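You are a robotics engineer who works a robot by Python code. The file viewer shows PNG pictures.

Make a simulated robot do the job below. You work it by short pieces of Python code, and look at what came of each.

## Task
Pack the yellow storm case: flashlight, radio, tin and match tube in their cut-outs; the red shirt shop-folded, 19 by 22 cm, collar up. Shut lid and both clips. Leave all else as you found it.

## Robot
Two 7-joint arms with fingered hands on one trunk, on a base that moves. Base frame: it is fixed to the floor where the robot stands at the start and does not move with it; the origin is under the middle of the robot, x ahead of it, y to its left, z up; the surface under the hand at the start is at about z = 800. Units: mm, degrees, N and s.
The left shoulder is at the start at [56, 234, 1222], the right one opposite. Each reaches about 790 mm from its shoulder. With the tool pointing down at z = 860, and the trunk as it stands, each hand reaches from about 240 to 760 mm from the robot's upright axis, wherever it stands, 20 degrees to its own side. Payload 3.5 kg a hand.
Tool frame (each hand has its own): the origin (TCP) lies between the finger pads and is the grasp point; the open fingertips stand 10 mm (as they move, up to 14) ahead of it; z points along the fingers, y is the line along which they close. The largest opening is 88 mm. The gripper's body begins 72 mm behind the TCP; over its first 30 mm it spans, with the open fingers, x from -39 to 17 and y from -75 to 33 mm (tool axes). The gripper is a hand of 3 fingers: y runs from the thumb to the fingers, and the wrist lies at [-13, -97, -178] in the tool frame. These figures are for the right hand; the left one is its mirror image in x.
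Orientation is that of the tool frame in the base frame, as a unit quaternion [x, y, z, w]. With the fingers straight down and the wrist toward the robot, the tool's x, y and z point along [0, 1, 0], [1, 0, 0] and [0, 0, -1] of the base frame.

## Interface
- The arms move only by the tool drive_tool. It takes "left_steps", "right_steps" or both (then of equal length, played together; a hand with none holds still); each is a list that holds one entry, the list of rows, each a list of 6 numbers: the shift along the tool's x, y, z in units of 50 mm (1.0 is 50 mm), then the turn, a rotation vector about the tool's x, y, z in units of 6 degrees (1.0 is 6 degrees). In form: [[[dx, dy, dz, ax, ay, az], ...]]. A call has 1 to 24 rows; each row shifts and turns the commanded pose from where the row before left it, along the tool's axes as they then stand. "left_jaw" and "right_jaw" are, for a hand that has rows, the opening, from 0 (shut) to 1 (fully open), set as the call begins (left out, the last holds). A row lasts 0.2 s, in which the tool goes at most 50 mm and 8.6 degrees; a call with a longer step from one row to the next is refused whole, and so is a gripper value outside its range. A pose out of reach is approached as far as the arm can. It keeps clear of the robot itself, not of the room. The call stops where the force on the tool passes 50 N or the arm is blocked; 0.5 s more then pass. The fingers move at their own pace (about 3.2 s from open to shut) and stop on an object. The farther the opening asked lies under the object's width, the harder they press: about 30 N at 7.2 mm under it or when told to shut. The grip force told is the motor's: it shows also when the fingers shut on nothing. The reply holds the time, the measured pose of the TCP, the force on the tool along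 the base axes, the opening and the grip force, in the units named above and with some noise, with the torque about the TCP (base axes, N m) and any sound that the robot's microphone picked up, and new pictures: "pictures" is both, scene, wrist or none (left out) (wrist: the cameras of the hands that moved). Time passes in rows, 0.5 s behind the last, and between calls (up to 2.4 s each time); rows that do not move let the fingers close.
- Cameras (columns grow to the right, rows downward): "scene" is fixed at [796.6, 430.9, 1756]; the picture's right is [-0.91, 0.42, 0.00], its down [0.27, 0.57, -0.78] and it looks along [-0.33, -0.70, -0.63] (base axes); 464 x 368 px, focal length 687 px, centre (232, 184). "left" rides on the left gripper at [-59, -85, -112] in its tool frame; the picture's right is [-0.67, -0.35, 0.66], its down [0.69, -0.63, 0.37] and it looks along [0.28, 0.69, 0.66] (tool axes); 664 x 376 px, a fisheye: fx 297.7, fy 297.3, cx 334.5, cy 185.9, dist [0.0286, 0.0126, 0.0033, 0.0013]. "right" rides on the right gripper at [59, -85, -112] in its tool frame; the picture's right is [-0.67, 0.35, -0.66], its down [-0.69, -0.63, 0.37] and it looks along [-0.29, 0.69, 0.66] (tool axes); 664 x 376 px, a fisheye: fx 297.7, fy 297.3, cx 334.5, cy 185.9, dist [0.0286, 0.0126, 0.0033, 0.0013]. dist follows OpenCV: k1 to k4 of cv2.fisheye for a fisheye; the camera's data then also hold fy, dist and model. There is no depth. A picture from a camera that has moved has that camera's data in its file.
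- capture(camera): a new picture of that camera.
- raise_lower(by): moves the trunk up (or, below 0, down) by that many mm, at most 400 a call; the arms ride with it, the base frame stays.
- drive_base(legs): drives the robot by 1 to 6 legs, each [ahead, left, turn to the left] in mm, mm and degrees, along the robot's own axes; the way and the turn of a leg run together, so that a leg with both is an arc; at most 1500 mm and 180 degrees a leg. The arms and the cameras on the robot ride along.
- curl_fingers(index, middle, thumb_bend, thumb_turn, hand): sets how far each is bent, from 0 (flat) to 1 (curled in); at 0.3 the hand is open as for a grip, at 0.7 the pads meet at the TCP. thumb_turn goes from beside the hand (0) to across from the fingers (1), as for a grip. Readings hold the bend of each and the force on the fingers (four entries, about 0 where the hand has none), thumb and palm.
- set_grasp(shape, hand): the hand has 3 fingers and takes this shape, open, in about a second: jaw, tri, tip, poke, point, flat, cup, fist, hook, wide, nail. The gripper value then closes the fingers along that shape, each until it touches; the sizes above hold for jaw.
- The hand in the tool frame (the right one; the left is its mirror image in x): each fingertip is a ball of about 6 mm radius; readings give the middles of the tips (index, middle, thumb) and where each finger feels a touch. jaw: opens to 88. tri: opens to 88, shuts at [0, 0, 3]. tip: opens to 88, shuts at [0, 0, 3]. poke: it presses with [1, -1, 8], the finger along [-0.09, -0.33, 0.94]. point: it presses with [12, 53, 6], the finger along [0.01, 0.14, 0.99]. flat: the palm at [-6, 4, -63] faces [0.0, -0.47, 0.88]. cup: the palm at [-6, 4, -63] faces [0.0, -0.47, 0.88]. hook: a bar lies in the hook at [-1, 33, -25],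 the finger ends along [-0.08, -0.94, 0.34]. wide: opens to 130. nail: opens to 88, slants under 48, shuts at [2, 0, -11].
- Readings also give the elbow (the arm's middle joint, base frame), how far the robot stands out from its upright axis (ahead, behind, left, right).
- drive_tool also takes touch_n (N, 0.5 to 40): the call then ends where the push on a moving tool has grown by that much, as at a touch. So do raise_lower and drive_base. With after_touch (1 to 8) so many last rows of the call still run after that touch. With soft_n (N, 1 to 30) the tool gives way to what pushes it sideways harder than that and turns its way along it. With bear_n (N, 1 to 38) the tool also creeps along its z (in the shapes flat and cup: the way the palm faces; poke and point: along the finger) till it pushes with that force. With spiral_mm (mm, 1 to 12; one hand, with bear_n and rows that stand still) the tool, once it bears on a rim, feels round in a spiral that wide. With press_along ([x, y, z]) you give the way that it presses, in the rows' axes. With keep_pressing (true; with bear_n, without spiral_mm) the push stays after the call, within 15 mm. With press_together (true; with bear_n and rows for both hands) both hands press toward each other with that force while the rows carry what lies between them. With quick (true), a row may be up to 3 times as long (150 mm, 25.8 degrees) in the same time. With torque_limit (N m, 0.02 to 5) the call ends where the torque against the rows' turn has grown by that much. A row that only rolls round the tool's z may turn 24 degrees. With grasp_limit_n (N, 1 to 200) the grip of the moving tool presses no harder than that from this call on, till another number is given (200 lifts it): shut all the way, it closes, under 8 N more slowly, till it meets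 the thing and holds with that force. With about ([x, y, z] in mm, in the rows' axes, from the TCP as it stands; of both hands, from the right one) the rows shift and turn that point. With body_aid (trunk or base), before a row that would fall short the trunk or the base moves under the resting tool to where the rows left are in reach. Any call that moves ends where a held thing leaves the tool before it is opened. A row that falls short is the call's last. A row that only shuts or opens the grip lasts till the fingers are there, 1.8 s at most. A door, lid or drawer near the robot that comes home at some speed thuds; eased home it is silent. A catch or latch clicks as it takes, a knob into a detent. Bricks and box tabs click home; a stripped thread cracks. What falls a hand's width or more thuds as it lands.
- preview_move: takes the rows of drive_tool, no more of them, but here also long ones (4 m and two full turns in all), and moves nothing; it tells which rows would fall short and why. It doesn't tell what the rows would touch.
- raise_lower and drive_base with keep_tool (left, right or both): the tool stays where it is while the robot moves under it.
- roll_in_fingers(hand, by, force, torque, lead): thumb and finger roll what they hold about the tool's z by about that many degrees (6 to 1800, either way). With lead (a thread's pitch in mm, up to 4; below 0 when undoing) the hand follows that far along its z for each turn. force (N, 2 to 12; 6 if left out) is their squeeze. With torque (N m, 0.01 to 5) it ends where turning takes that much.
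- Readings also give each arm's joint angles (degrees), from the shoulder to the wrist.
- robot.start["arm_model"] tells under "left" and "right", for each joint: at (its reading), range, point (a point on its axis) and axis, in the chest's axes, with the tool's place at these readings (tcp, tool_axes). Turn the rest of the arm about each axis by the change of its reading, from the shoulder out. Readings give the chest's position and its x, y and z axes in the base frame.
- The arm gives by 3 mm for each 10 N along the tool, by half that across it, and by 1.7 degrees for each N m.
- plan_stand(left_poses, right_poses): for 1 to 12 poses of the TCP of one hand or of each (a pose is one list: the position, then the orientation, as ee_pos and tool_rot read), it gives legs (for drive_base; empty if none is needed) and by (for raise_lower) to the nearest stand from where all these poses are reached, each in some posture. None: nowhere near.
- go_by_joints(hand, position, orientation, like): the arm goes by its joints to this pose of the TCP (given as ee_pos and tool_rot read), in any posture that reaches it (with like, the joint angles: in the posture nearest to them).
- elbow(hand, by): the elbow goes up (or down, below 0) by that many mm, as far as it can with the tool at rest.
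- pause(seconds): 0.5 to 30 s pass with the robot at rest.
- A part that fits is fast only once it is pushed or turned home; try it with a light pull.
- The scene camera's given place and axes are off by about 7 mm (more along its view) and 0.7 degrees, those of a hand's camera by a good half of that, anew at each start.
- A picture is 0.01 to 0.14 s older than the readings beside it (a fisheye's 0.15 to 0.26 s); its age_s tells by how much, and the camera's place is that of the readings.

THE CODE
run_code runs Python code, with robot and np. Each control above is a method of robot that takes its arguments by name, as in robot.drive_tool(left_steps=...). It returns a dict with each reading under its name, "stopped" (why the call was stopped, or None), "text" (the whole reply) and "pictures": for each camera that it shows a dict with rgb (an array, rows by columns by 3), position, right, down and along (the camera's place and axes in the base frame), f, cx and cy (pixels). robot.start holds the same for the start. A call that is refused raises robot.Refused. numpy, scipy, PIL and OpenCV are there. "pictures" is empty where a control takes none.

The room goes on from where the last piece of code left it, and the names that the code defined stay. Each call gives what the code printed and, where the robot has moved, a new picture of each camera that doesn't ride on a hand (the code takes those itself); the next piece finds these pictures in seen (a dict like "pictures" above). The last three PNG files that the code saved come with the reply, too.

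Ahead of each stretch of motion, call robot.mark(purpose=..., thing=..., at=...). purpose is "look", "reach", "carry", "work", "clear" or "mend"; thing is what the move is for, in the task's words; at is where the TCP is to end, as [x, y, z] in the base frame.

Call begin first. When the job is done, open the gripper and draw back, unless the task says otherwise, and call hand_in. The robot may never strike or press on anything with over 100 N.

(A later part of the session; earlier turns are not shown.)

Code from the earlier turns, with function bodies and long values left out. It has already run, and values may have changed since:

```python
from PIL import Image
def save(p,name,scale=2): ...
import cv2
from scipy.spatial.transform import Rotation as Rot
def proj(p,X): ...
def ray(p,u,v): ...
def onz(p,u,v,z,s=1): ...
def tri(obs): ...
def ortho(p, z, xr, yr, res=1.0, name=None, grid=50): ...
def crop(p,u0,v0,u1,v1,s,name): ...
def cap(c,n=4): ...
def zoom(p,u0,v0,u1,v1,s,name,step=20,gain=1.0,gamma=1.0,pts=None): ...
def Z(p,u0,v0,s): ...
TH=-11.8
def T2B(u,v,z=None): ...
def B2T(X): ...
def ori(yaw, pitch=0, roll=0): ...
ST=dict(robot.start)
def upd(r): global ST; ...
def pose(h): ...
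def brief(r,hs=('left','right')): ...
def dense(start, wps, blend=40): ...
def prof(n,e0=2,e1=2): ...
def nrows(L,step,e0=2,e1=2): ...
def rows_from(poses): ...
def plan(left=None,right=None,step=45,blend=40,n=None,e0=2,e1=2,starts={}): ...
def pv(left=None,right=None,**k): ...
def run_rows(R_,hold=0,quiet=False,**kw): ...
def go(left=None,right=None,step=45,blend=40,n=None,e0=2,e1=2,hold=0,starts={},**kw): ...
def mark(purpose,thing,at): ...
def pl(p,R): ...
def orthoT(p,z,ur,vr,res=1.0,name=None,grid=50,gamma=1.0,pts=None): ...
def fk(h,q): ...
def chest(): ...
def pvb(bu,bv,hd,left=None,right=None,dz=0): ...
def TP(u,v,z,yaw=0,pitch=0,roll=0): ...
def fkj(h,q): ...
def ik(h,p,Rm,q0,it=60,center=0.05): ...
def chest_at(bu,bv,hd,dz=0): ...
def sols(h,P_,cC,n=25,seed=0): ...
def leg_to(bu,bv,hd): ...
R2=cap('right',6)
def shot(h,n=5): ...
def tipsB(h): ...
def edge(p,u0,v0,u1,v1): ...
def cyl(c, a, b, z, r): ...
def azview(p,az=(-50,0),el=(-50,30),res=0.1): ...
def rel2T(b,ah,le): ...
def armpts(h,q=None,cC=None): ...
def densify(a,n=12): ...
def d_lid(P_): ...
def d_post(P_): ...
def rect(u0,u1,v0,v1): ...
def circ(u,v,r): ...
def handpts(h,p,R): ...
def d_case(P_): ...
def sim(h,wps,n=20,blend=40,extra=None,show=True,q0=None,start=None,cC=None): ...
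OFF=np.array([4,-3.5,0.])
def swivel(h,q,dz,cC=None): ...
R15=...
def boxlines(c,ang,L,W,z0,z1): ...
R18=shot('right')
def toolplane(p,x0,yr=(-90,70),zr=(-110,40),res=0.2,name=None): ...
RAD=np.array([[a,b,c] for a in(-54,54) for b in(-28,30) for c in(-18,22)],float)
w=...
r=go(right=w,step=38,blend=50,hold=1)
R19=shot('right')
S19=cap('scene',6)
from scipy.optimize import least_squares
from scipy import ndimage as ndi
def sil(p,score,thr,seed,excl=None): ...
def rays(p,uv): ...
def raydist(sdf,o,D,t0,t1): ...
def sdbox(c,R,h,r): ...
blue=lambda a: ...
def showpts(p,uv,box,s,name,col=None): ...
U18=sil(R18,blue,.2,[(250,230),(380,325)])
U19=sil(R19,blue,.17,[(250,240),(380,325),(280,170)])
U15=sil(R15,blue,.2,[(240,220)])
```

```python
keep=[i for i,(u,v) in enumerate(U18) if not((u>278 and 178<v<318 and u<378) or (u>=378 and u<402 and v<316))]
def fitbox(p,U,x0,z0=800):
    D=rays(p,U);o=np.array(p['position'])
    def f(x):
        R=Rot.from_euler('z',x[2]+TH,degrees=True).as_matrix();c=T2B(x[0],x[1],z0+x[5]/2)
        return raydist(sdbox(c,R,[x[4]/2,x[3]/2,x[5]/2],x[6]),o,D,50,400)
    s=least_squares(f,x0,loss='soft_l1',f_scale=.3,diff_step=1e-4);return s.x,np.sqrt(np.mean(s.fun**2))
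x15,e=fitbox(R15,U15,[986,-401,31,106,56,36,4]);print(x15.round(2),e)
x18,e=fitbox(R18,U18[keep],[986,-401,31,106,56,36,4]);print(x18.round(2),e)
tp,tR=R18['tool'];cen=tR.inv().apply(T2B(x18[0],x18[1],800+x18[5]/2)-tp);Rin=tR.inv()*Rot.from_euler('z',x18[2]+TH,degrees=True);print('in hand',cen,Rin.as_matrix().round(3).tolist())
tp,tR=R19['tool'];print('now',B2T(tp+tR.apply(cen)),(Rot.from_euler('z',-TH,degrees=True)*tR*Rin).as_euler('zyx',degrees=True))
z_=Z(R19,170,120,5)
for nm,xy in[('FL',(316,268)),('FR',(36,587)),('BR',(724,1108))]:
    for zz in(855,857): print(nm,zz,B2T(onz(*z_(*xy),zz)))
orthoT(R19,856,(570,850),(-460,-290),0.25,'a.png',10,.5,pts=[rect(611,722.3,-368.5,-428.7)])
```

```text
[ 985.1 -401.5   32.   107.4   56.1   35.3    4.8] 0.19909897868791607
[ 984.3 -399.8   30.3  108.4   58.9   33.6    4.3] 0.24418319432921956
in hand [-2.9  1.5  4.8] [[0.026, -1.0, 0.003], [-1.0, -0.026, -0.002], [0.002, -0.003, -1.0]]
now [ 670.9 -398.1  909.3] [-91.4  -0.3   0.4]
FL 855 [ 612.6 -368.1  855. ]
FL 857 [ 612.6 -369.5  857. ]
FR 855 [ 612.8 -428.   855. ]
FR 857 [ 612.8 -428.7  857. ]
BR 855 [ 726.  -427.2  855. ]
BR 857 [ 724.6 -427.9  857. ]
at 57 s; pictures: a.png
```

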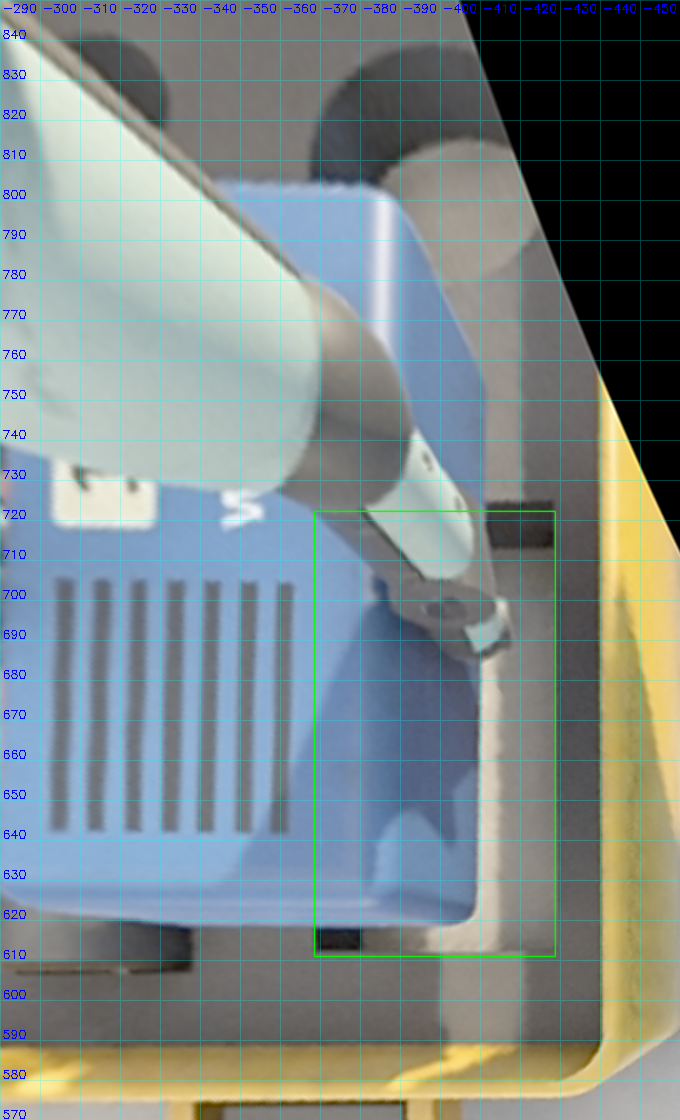

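```python
r=go(right=[TP(665.8,-399.4,884,91.8)],step=14,e0=1,e1=1)
p,R=pose('right');print('radio',B2T(p+R.apply(cen)))
r=go(right=[TP(665.8,-399.4,880,91.8),TP(665.8,-399.4,859,91.8)],step=4,e0=0,e1=0,blend=2,touch_n=5)
print(r['right_fingertips'],r.get('right_touch'))
R20=shot('right');S20=cap('scene',6);save(R20,'a.png');zoom(S20,60,160,220,290,8,'b.png',gamma=.7)
```

```text
t 58.4 stopped: None
  right pos [ 569.8 -526.7  883.8] T [ 665.5 -399.   883.8] yaw 80.1 z [-0.006, -0.005, -1.0] F [0.6, -0.4, -0.4] w 51.8 gf 25.7 ff [10.2, 12.6, 0.0, 0.1, 22.6, 0.0]
   right joints allow a turn about the tool's z of: [70.0, -300.0]
radio [ 668.3 -397.5  879. ]
t 60.3 stopped: stopped in row 7 (right hand): the force on the tool changed by as much as was asked; the commanded pose now lies on the row's line, as far along as the tool got
  right pos [ 569.3 -527.1  867. ] T [ 665.1 -399.5  867. ] yaw 80.0 z [0.006, -0.001, -1.0] F [-1.4, 0.0, 1.4] w 51.8 gf 25.1 ff [9.6, 12.9, 0.0, 0.1, 22.6, 0.0]
   right joints allow a turn about the tool's z of: [80.0, -300.0] | stopped in row 7 (right hand): the force on the tool changed by as much as was asked; the commanded pose now lies on the row's line, as far along as the tool got
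[[3.4, 34.5, 4.8], [-10.9, 33.9, 2.8], [-0.5, -31.0, 2.9]] [[6.2, 31.5, -12.3], [-10.0, 30.5, 3.2], [-0.3, -26.9, 3.3]]
at 60 s; pictures: scene, a.png, b.png
```

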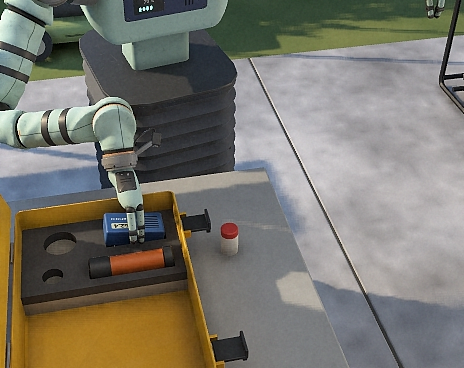

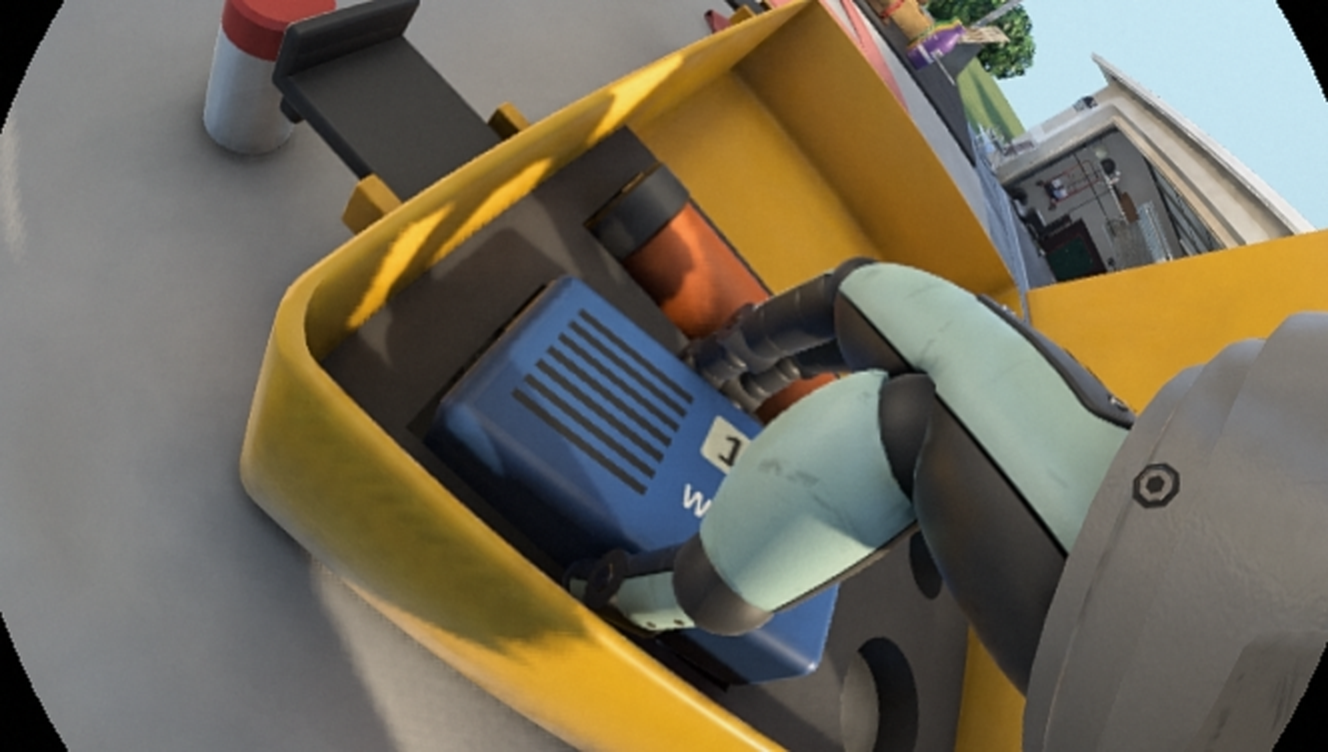

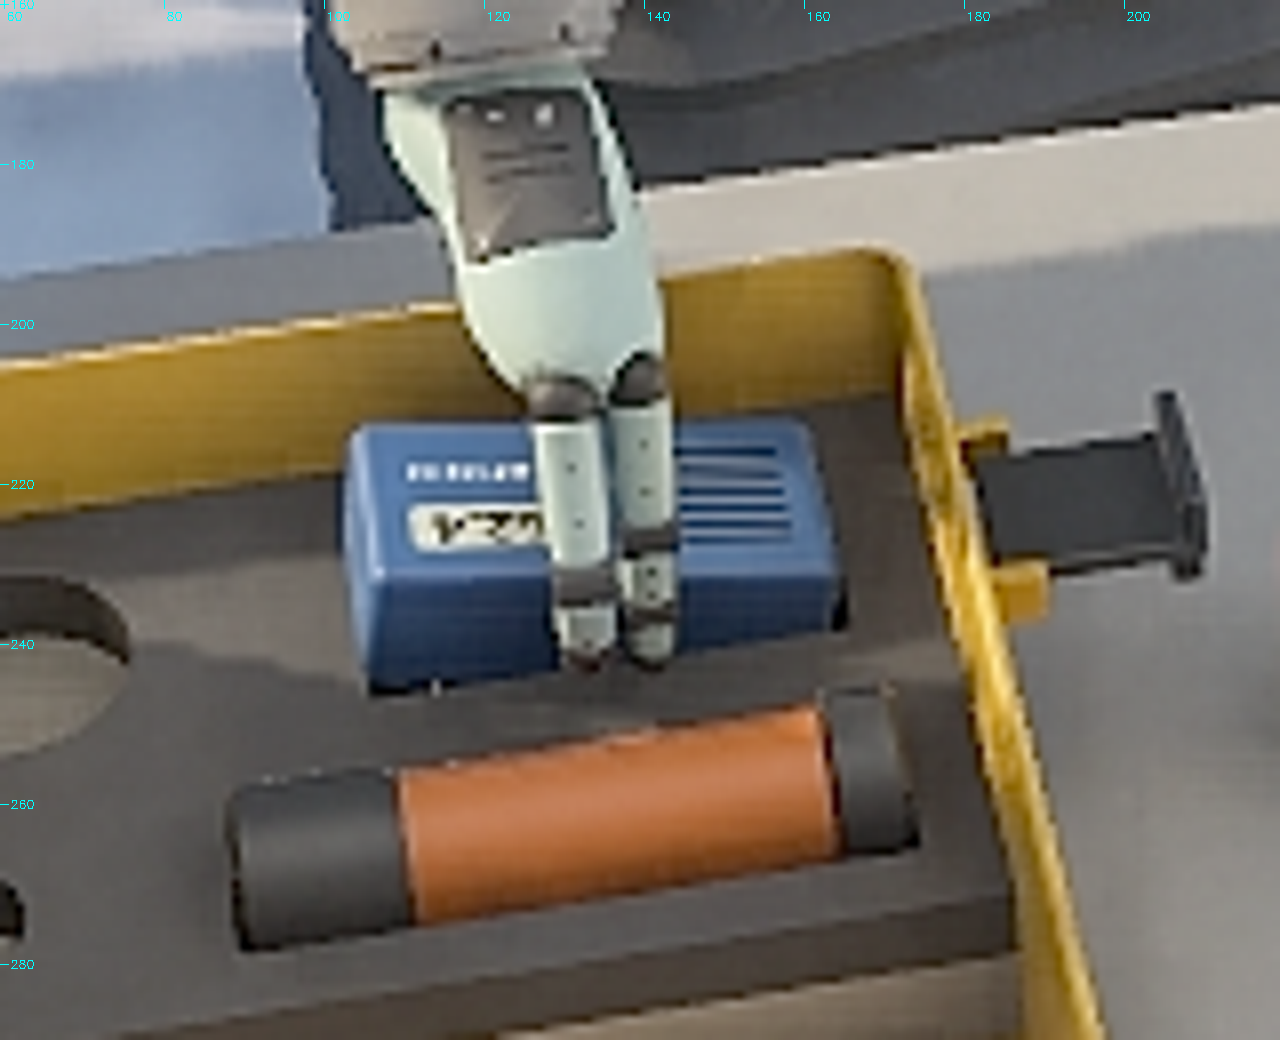

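```python
zoom(R20,180,120,440,360,5,'a.png',gamma=.45,step=10)
zoom(R19,170,120,430,360,5,'b.png',gamma=.45,step=10)
```

```text
at 60 s; pictures: a.png, b.png
```

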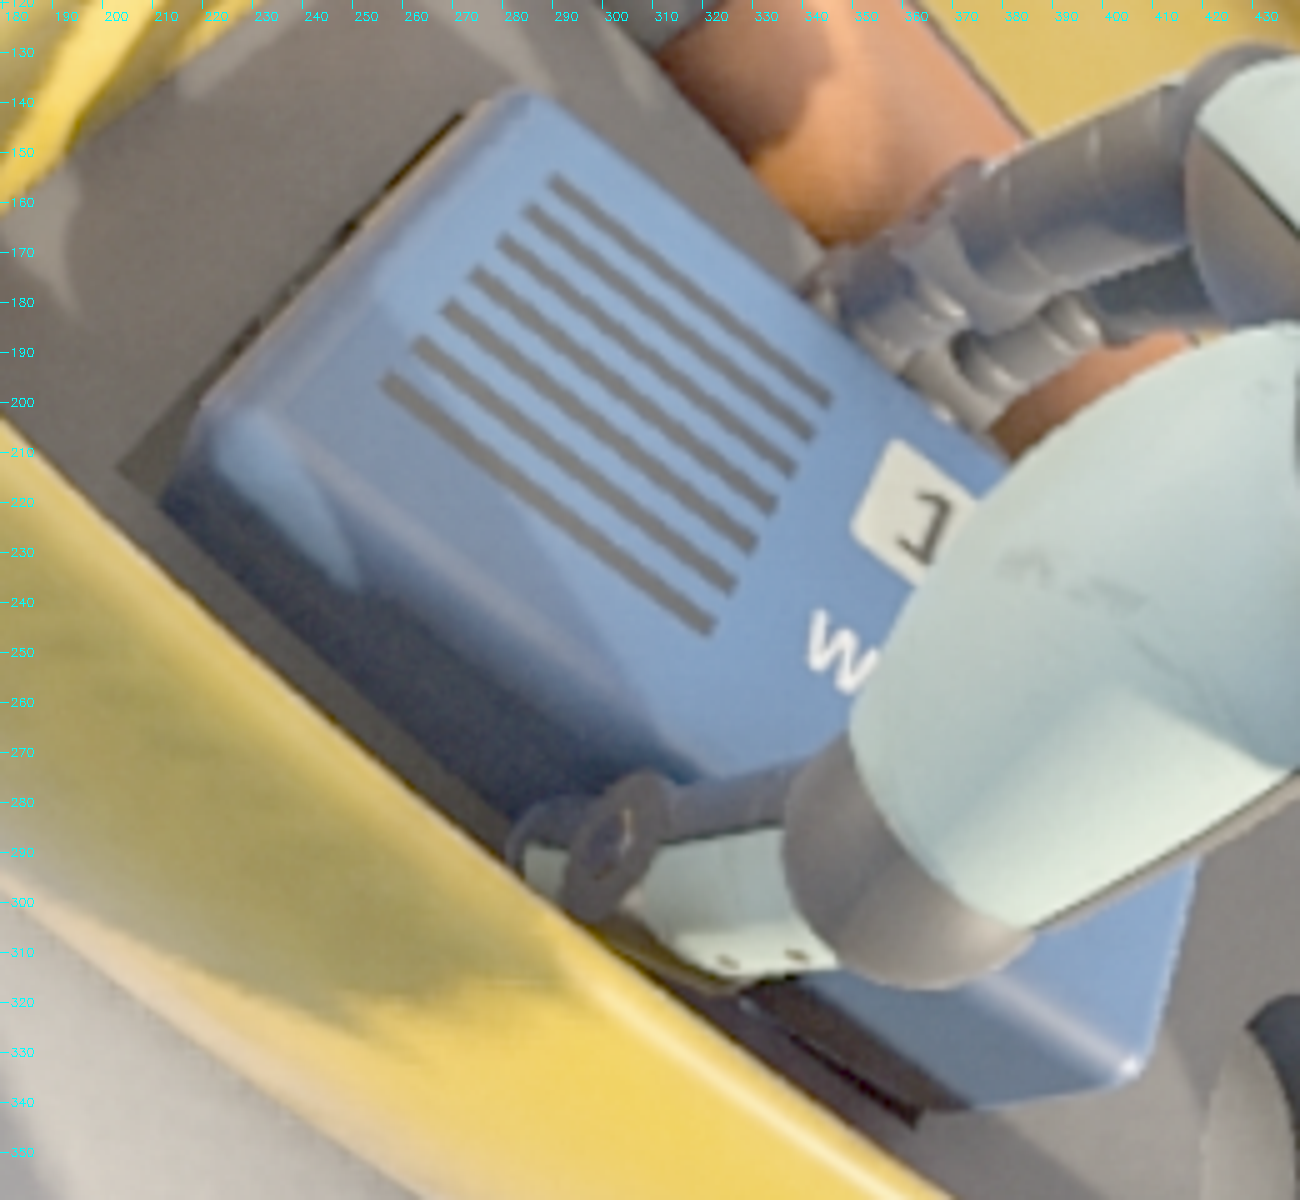

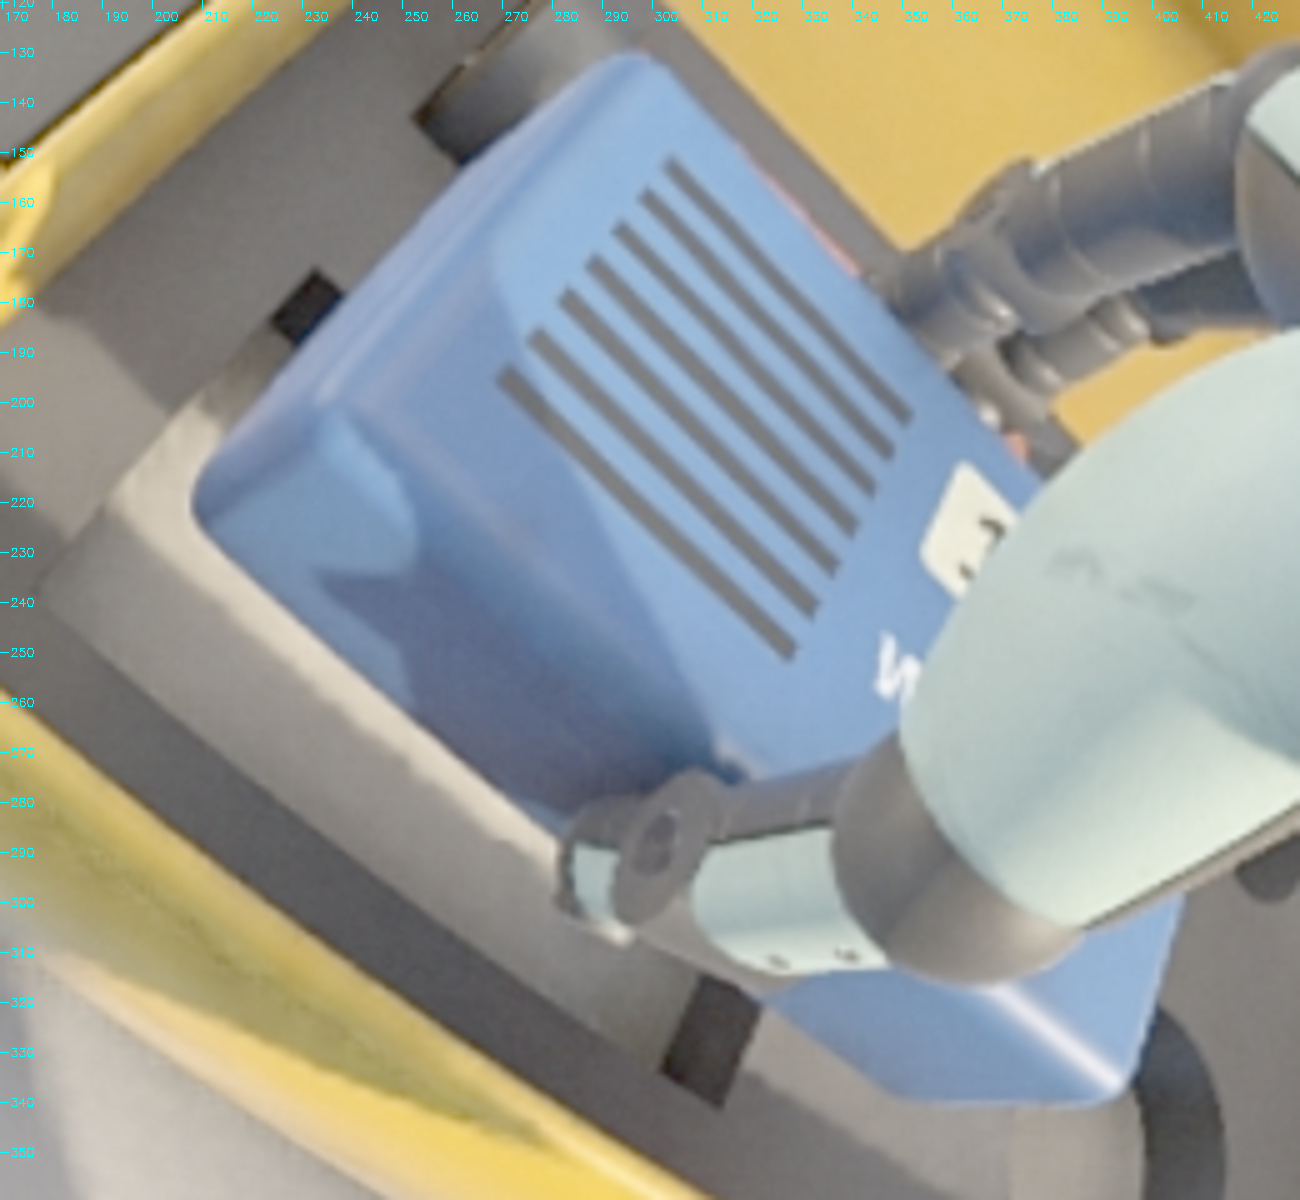

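```python
z18=Z(R18,190,120,5);z20=Z(R20,180,120,5)
g18=[(561,156),(805,417),(387,361),(684,649),(862,459),(817,546)];g20=[(551,178),(830,403),(384,378),(712,631),(898,438),(849,526)]
c18=T2B(x18[0],x18[1],800+x18[5]/2);Rz18=Rot.from_euler('z',x18[2]+TH,degrees=True)
G=np.array([Rz18.inv().apply(onz(*z18(*g),800+x18[5])-c18) for g in g18])
silp=[(300,302),(400,190),(480,103),(600,140),(700,218),(780,280),(960,425),(1190,900),(1165,1000),(1100,1092),(1000,1105),(900,1050),(840,1000)]
D20=rays(R20,[z20(*s)[1:] for s in silp]);o20=np.array(R20['position']);tp,tR=R20['tool']
def f(x):
    c=tp+tR.apply(cen)+x[:3];R=Rot.from_rotvec(np.radians(x[3:]))*tR*Rin
    e=(proj(R20,c+R.apply(G))-[z20(*g)[1:] for g in g20]).ravel()*.4
    return np.r_[e,raydist(sdbox(c,R.as_matrix(),[x18[4]/2,x18[3]/2,x18[5]/2],x18[6]),o20,D20,50,400)]
s=least_squares(f,np.zeros(6)+.1,loss='soft_l1',f_scale=.4,diff_step=1e-3);x=s.x;print(x,s.fun)
c=tp+tR.apply(cen)+x[:3];R=Rot.from_rotvec(np.radians(x[3:]))*tR*Rin
print(B2T(c),(Rot.from_euler('z',-TH,degrees=True)*R).as_matrix().round(3).tolist())
for sy in(-1,1):
  for sx in(-1,1): print(sx,sy,B2T(c+R.apply([sx*x18[4]/2,sy*x18[3]/2,-x18[5]/2])),B2T(c+R.apply([sx*x18[4]/2,sy*x18[3]/2,x18[5]/2])))
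for nm,xy in[('FL',(462,113)),('FR',(117,466)),('BR',(917,1130))]:
    for zz in(855,857): print(nm,zz,B2T(onz(*z20(*xy),zz)))
```

```text
[  0.4  -0.8   1.7  -2.5 -11.3   0.8] [-0.1 -0.2  0.4 -0.4 -0.5  0.2  0.2  0.1  0.5 -0.4  0.8 -0.3 -0.1  0.1  0.3  0.2  0.2  0.1 -0.3  0.2  0.1  0.7  0.1 -3.3 -4.6]
[ 668.5 -398.7  863.9] [[0.019, 0.978, -0.209], [-1.0, 0.02, -0.002], [0.002, 0.209, 0.978]]
-1 -1 [ 618.4 -370.3  836.1] [ 611.4 -370.4  869. ]
1 -1 [ 619.6 -429.1  836.2] [ 612.5 -429.2  869.1]
-1 1 [ 724.4 -368.2  858.7] [ 717.4 -368.3  891.6]
1 1 [ 725.5 -427.   858.9] [ 718.5 -427.1  891.7]
FL 855 [ 611.7 -368.5  855. ]
FL 857 [ 611.7 -370.4  857. ]
FR 855 [ 611.5 -429.   855. ]
FR 857 [ 611.5 -429.9  857. ]
BR 855 [ 724.2 -428.1  855. ]
BR 857 [ 722.3 -429.   857. ]
at 60 s; pictures: none, as the robot has not moved
```

```python
mark('mend','radio',T2B(664,-399.8,867))
r=go(right=[TP(663.0,-399.8,868.5,91.2,0,1),TP(663.6,-399.8,868.5,91.0,0,12)],n=6,e0=1,e1=1,blend=3,hold=1)
R21=shot('right');S21=cap('scene',6);zoom(R21,160,100,440,376,4,'a.png',gamma=.45,step=10);zoom(S21,60,160,220,290,8,'b.png',gamma=.7)
```

```text
t 61.9 stopped: None
  right pos [ 568.3 -526.9  868.6] T [ 664.  -399.6  868.6] yaw 79.4 z [-0.202, 0.043, -0.978] F [-0.7, -0.3, 1.8] w 51.8 gf 24.8 ff [9.4, 12.9, 0.0, 0.2, 22.5, 0.1]
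   right joints allow a turn about the tool's z of: [80.0, -290.0]
at 62 s; pictures: scene, a.png, b.png
```

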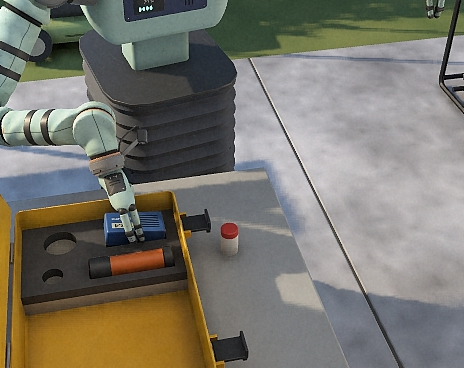

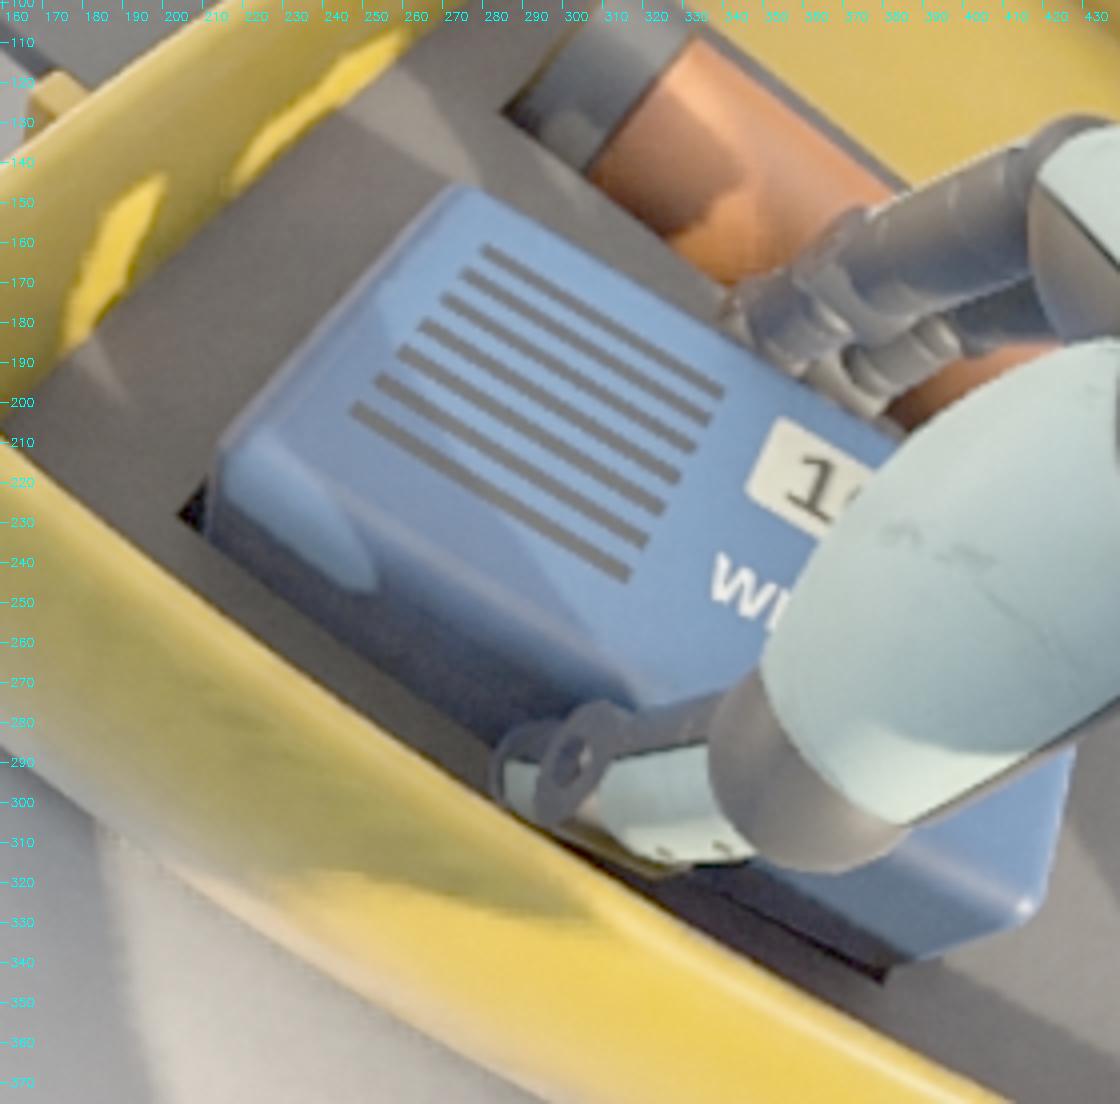

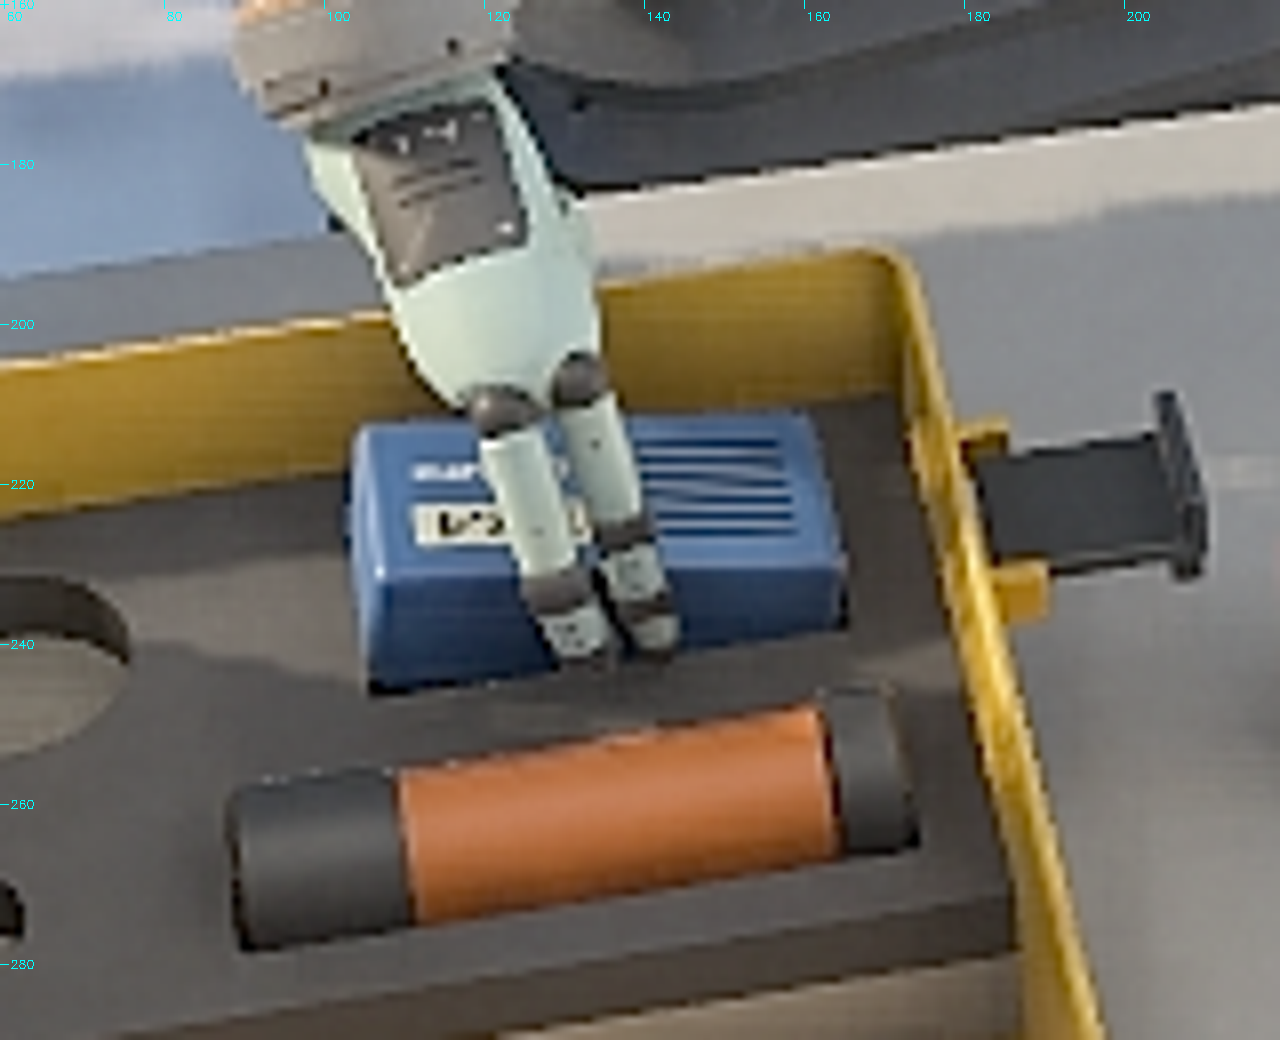

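```python
def fitradio(p,zf,g,silp):
    D=rays(p,[zf(*s)[1:] for s in silp]);o=np.array(p['position']);tp,tR=p['tool']
    R0_=Rot.from_euler('z',TH-90,degrees=True);c0=tp+tR.apply(cen)
    def f(x):
        c=c0+x[:3];R=Rot.from_rotvec(np.radians(x[3:]))*R0_
        e=(proj(p,c+R.apply(G))-[zf(*a)[1:] for a in g]).ravel()*.4
        return np.r_[e,raydist(sdbox(c,R.as_matrix(),[x18[4]/2,x18[3]/2,x18[5]/2],x18[6]),o,D,50,400)]
    s=least_squares(f,np.zeros(6)+.1,loss='soft_l1',f_scale=.4,diff_step=1e-3);x=s.x;print(s.fun)
    c=c0+x[:3];R=Rot.from_rotvec(np.radians(x[3:]))*R0_
    print(B2T(c),(Rot.from_euler('z',-TH,degrees=True)*R).as_matrix().round(3).tolist())
    for sy in(-1,1):
        for sx in(-1,1): print(sx,sy,B2T(c+R.apply([sx*x18[4]/2,sy*x18[3]/2,-x18[5]/2])),B2T(c+R.apply([sx*x18[4]/2,sy*x18[3]/2,x18[5]/2])))
z21=Z(R21,160,100,4)
fitradio(R21,z21,[(484,249),(724,394),(351,408),(631,578),(777,417),(744,487)],[(250,405),(350,297),(430,203),(520,210),(620,267),(700,313),(860,408),(1065,790),(1045,895),(1000,935),(930,958)])
for nm,xy in[('FR',(178,515)),('BR',(884,985))]:
    for zz in(855,857): print(nm,zz,B2T(onz(*z21(*xy),zz)))
```

```text
[ 0.2 -0.4  0.7 -0.3 -0.3  0.2 -0.1  0.1  1.5 -0.4  1.  -0.2  0.  -0.4  0.1  0.2  0.3  0.4  0.2 -0.1  0.4  0.2 -0.1]
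[ 667.1 -398.7  865.5] [[0.012, 0.984, -0.175], [-1.0, 0.008, -0.019], [-0.018, 0.176, 0.984]]
-1 -1 [ 616.4 -369.4  840. ] [ 610.5 -370.1  873.1]
1 -1 [ 617.1 -428.3  838.9] [ 611.2 -428.9  872. ]
-1 1 [ 723.1 -368.5  859. ] [ 717.2 -369.2  892.1]
1 1 [ 723.8 -427.4  858. ] [ 717.9 -428.   891.1]
FR 855 [ 611.8 -428.1  855. ]
FR 857 [ 612.1 -429.   857. ]
BR 855 [ 723.1 -427.9  855. ]
BR 857 [ 721.7 -428.8  857. ]
at 62 s; pictures: none, as the robot has not moved
```

```python
r=go(right=[TP(661.4,-399.7,868.2,91.0,0,14)],n=2,e0=0,e1=0,hold=1)
R22=shot('right');S22=cap('scene',6);zoom(R22,160,100,440,376,4,'a.png',gamma=.45,step=10);zoom(S22,60,160,220,290,8,'b.png',gamma=.7)
```

```text
t 62.6 stopped: None
  right pos [ 566.9 -526.6  868.5] T [ 662.6 -399.5  868.5] yaw 78.8 z [-0.246, 0.05, -0.968] F [2.2, 0.9, 1.5] w 51.5 gf 25.4 ff [8.9, 15.1, 0.1, 0.0, 21.1, 0.1]
   right joints allow a turn about the tool's z of: [80.0, -290.0]
at 63 s; pictures: scene, a.png, b.png
```

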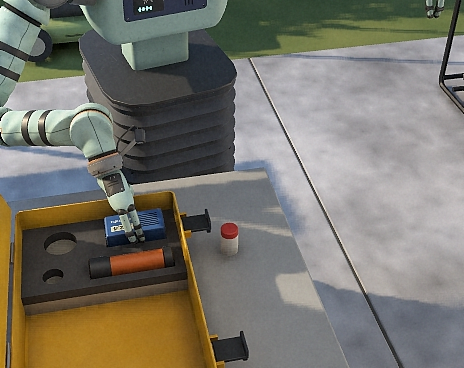

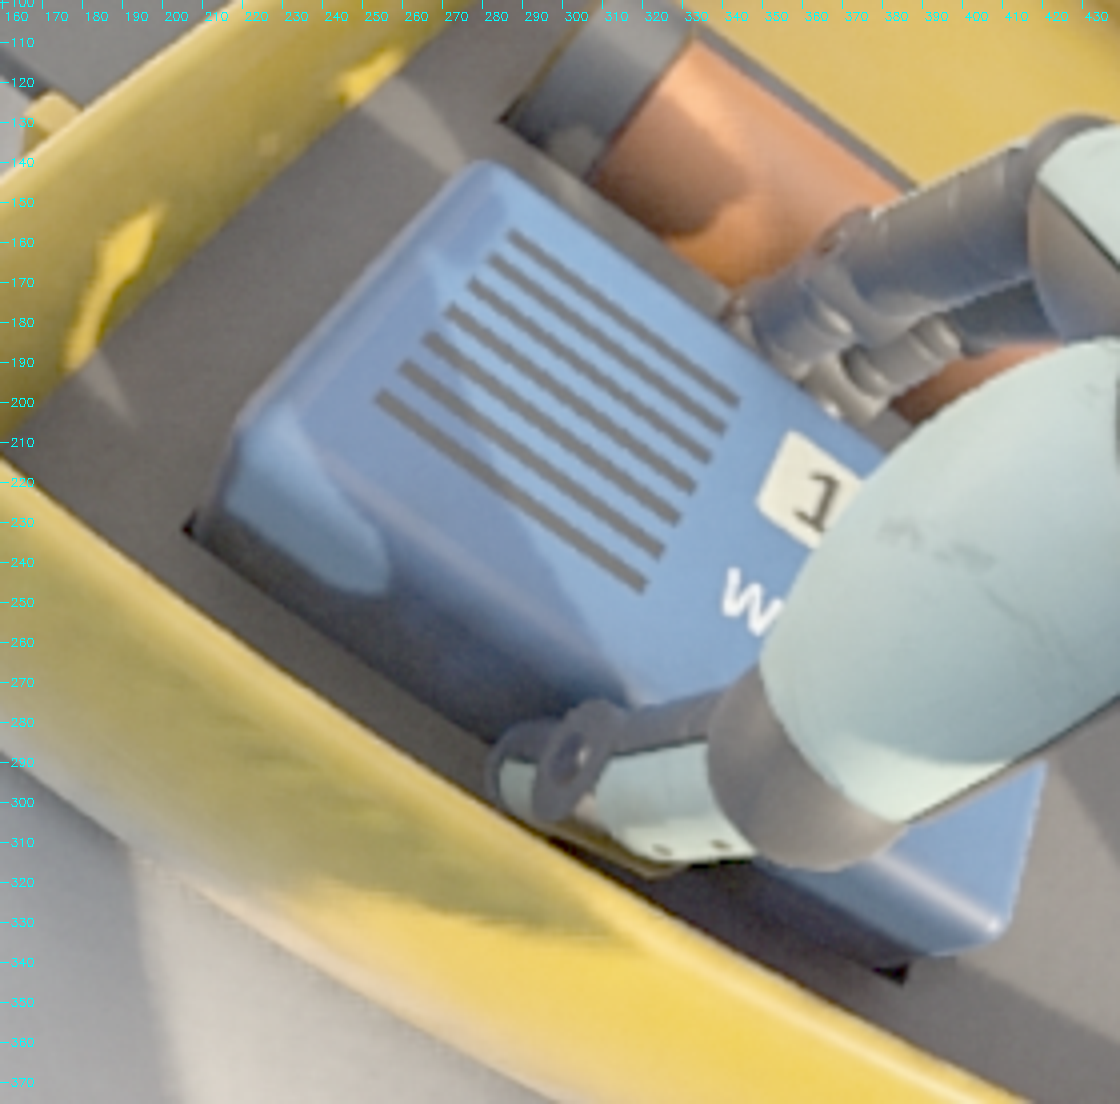

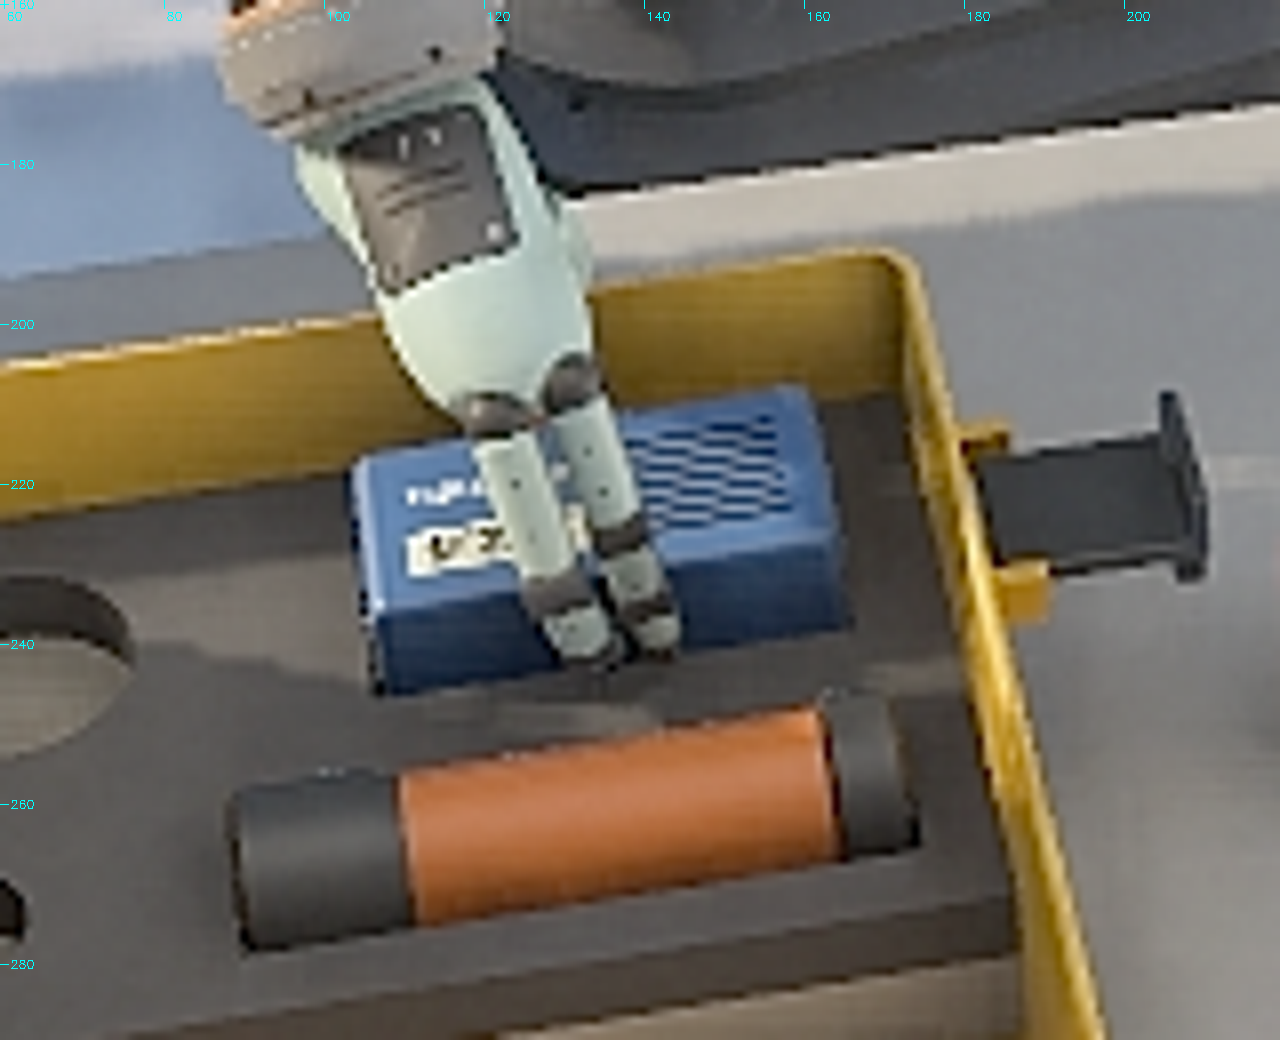

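```python
mark('clear','radio',T2B(663,-398,869))
r=go(right=[TP(663,-399,869,91.0,0,14)],n=1,hold=3,right_jaw=0.74)
print(r['right_fingertips'])
R23=shot('right');S23=cap('scene',6);zoom(R23,160,100,440,376,4,'a.png',gamma=.45,step=10);zoom(S23,60,160,220,290,8,'b.png',gamma=.7)
```

```text
t 63.9 stopped: None
  right pos [ 566.1 -526.5  868.3] T [ 661.8 -399.6  868.3] yaw 79.2 z [-0.235, 0.044, -0.971] F [0.7, 0.0, 0.9] w 70.0 gf 0.1 ff [0.0, 0.3, 0.0, 0.0, 0.1, 0.0]
   right joints allow a turn about the tool's z of: [80.0, -290.0]
[[4.8, 45.8, 3.4], [-9.5, 42.3, 3.3], [0.2, -39.3, 2.2]]
at 64 s; pictures: scene, a.png, b.png
```

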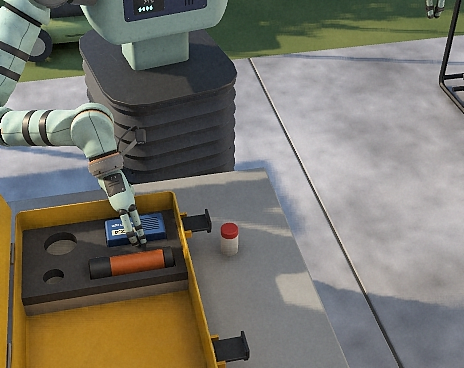

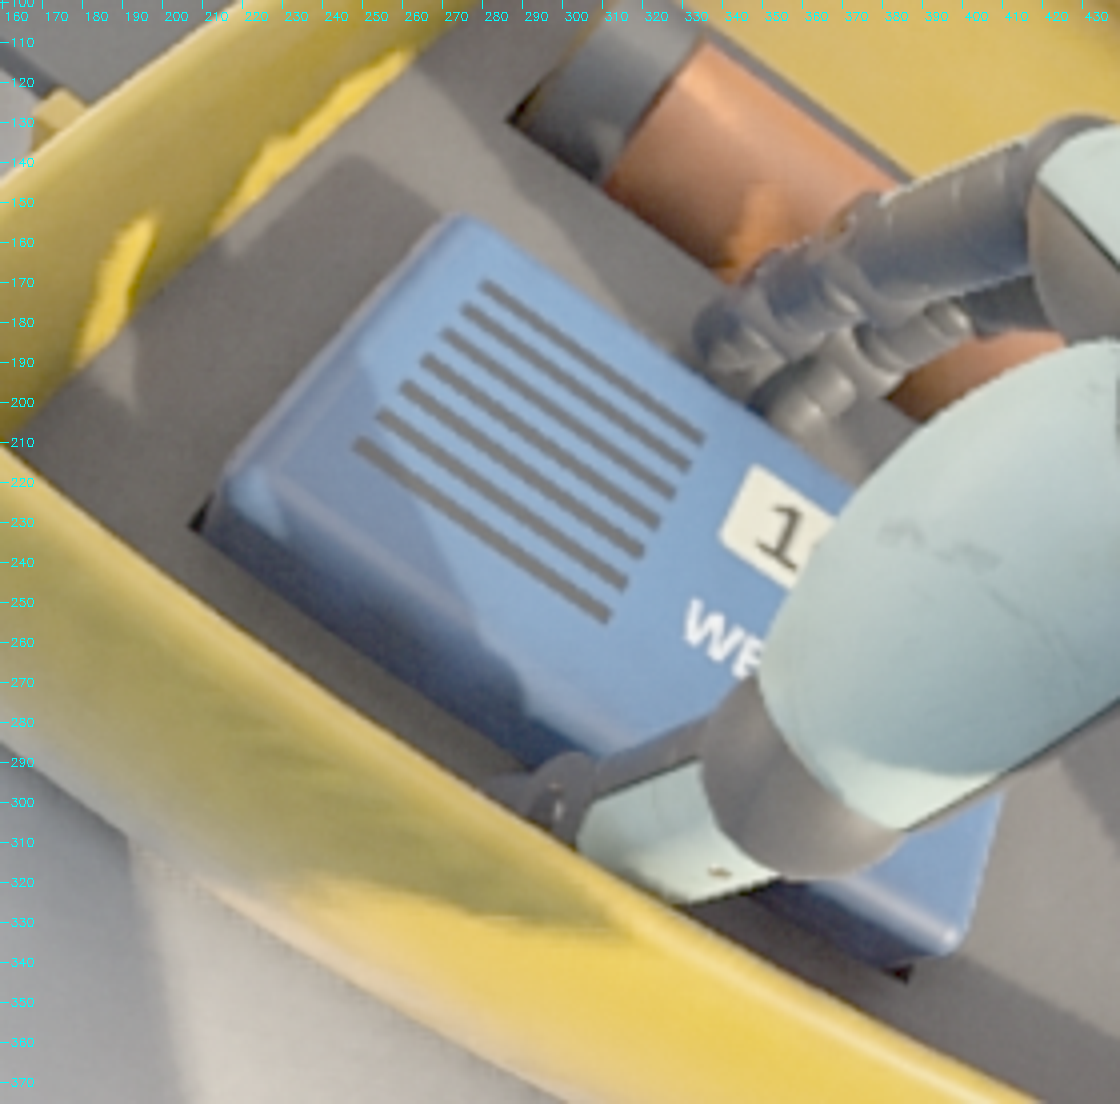

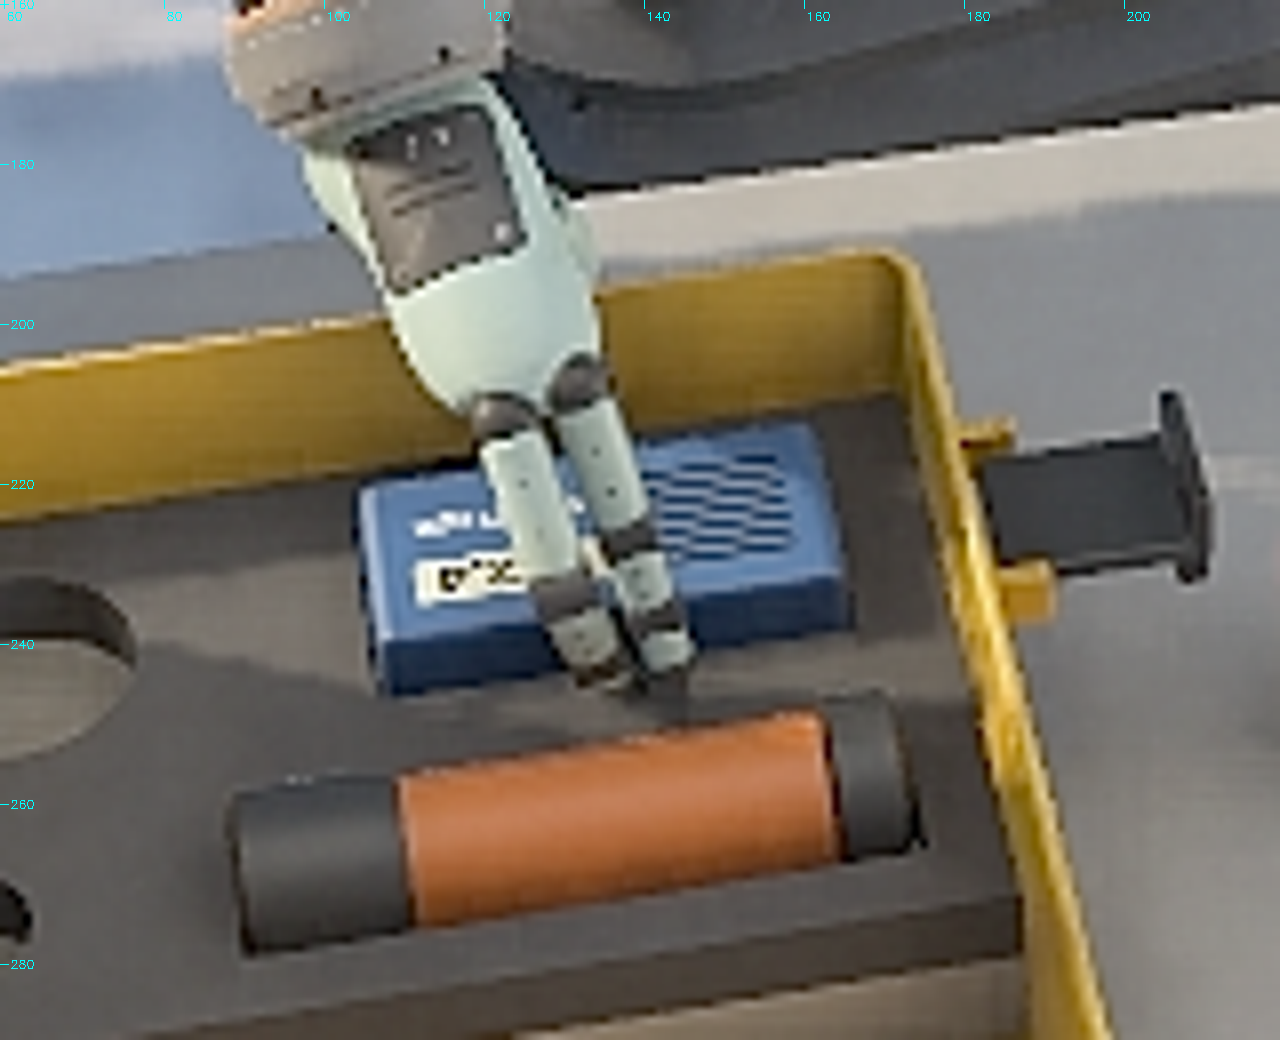

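```python
w=[TP(662,-397.5,915,91,0,11),TP(662,-395,975,105,0,0)]
r=pv(right=w,n=10)
if 'every row' in r['text']:
    mark('clear','radio',w[-1][0])
    r=go(right=w,step=35,blend=25,e0=2,e1=1);print(r['right_joint angles'],B2T(r['right_elbow']))
    R24=shot('right');save(R24,'a.png')
    x0,y0,h0=ST['robot x, y, heading'];b=B2T([x0,y0]);hd=h0-TH;Rr=410
    C_=b+Rr*np.array([np.cos(np.radians(hd)),np.sin(np.radians(hd))]);e=C_-[Rr,0];print(C_,e)
    for a in(hd,80,60,30,0):
        bb=C_-Rr*np.array([np.cos(np.radians(a)),np.sin(np.radians(a))]);D=densify(armpts('right',None,chest_at(bb[0],bb[1],a+TH)))-OFF;print(a,d_lid(D).min().round(),d_post(D).min().round())
    seq=[TP(574,-310,975,4),TP(480,-50,940,45),TP(428,68,890,55),TP(428,68,835,55),TP(428,68,920,55),TP(520,-100,965,35),TP(801,-395,960,15),TP(801,-395,872,15),TP(801,-395,960,15),TP(490,-364,960,15),TP(490,-364,850,15),TP(490,-364,960,15),TP(815,-313,970,15),TP(815,-313,885,15)]
    for bb in[(115,-110,TH),(125,-110,TH),(120,-80,TH),(125,-130,TH)]: print(bb,pvb(*bb,right=[TP(bb[0]+466,bb[1]-200,975,4)]+seq[1:]))
```

```text
every row is in reach
right fingertips at the last pose, as now bent (base frame): [[560.0, -476.0, 971.0], [574.0, -479.0, 971.0], [570.0, -562.0, 972.0]]
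t 65.7 stopped: None
  right pos [ 567.2 -521.9  974.8] T [ 661.9 -394.9  974.8] yaw 93.2 z [0.002, 0.0, -1.0] F [-0.4, -0.8, 0.3] w 64.7 gf 0.0 ff [0.0, 0.1, 0.1, 0.0, 0.0, 0.0]
   right joints allow a turn about the tool's z of: [40.0, -150.0]
[36.0, 49.2, -27.0, 125.2, 72.5, -111.5, 85.2] [ 941.4 -599.1 1046. ]
[ 475.9 -488.5] [  65.9 -488.5]
101.0 118.0 338.0
80 228.0 340.0
60 249.0 457.0
30 337.0 609.0
0 441.0 686.0
(115, -110, -11.8) every row is in reach
(125, -110, -11.8) every row is in reach
(120, -80, -11.8) every row is in reach
(125, -130, -11.8) every row is in reach
at 66 s; pictures: scene, a.png
```

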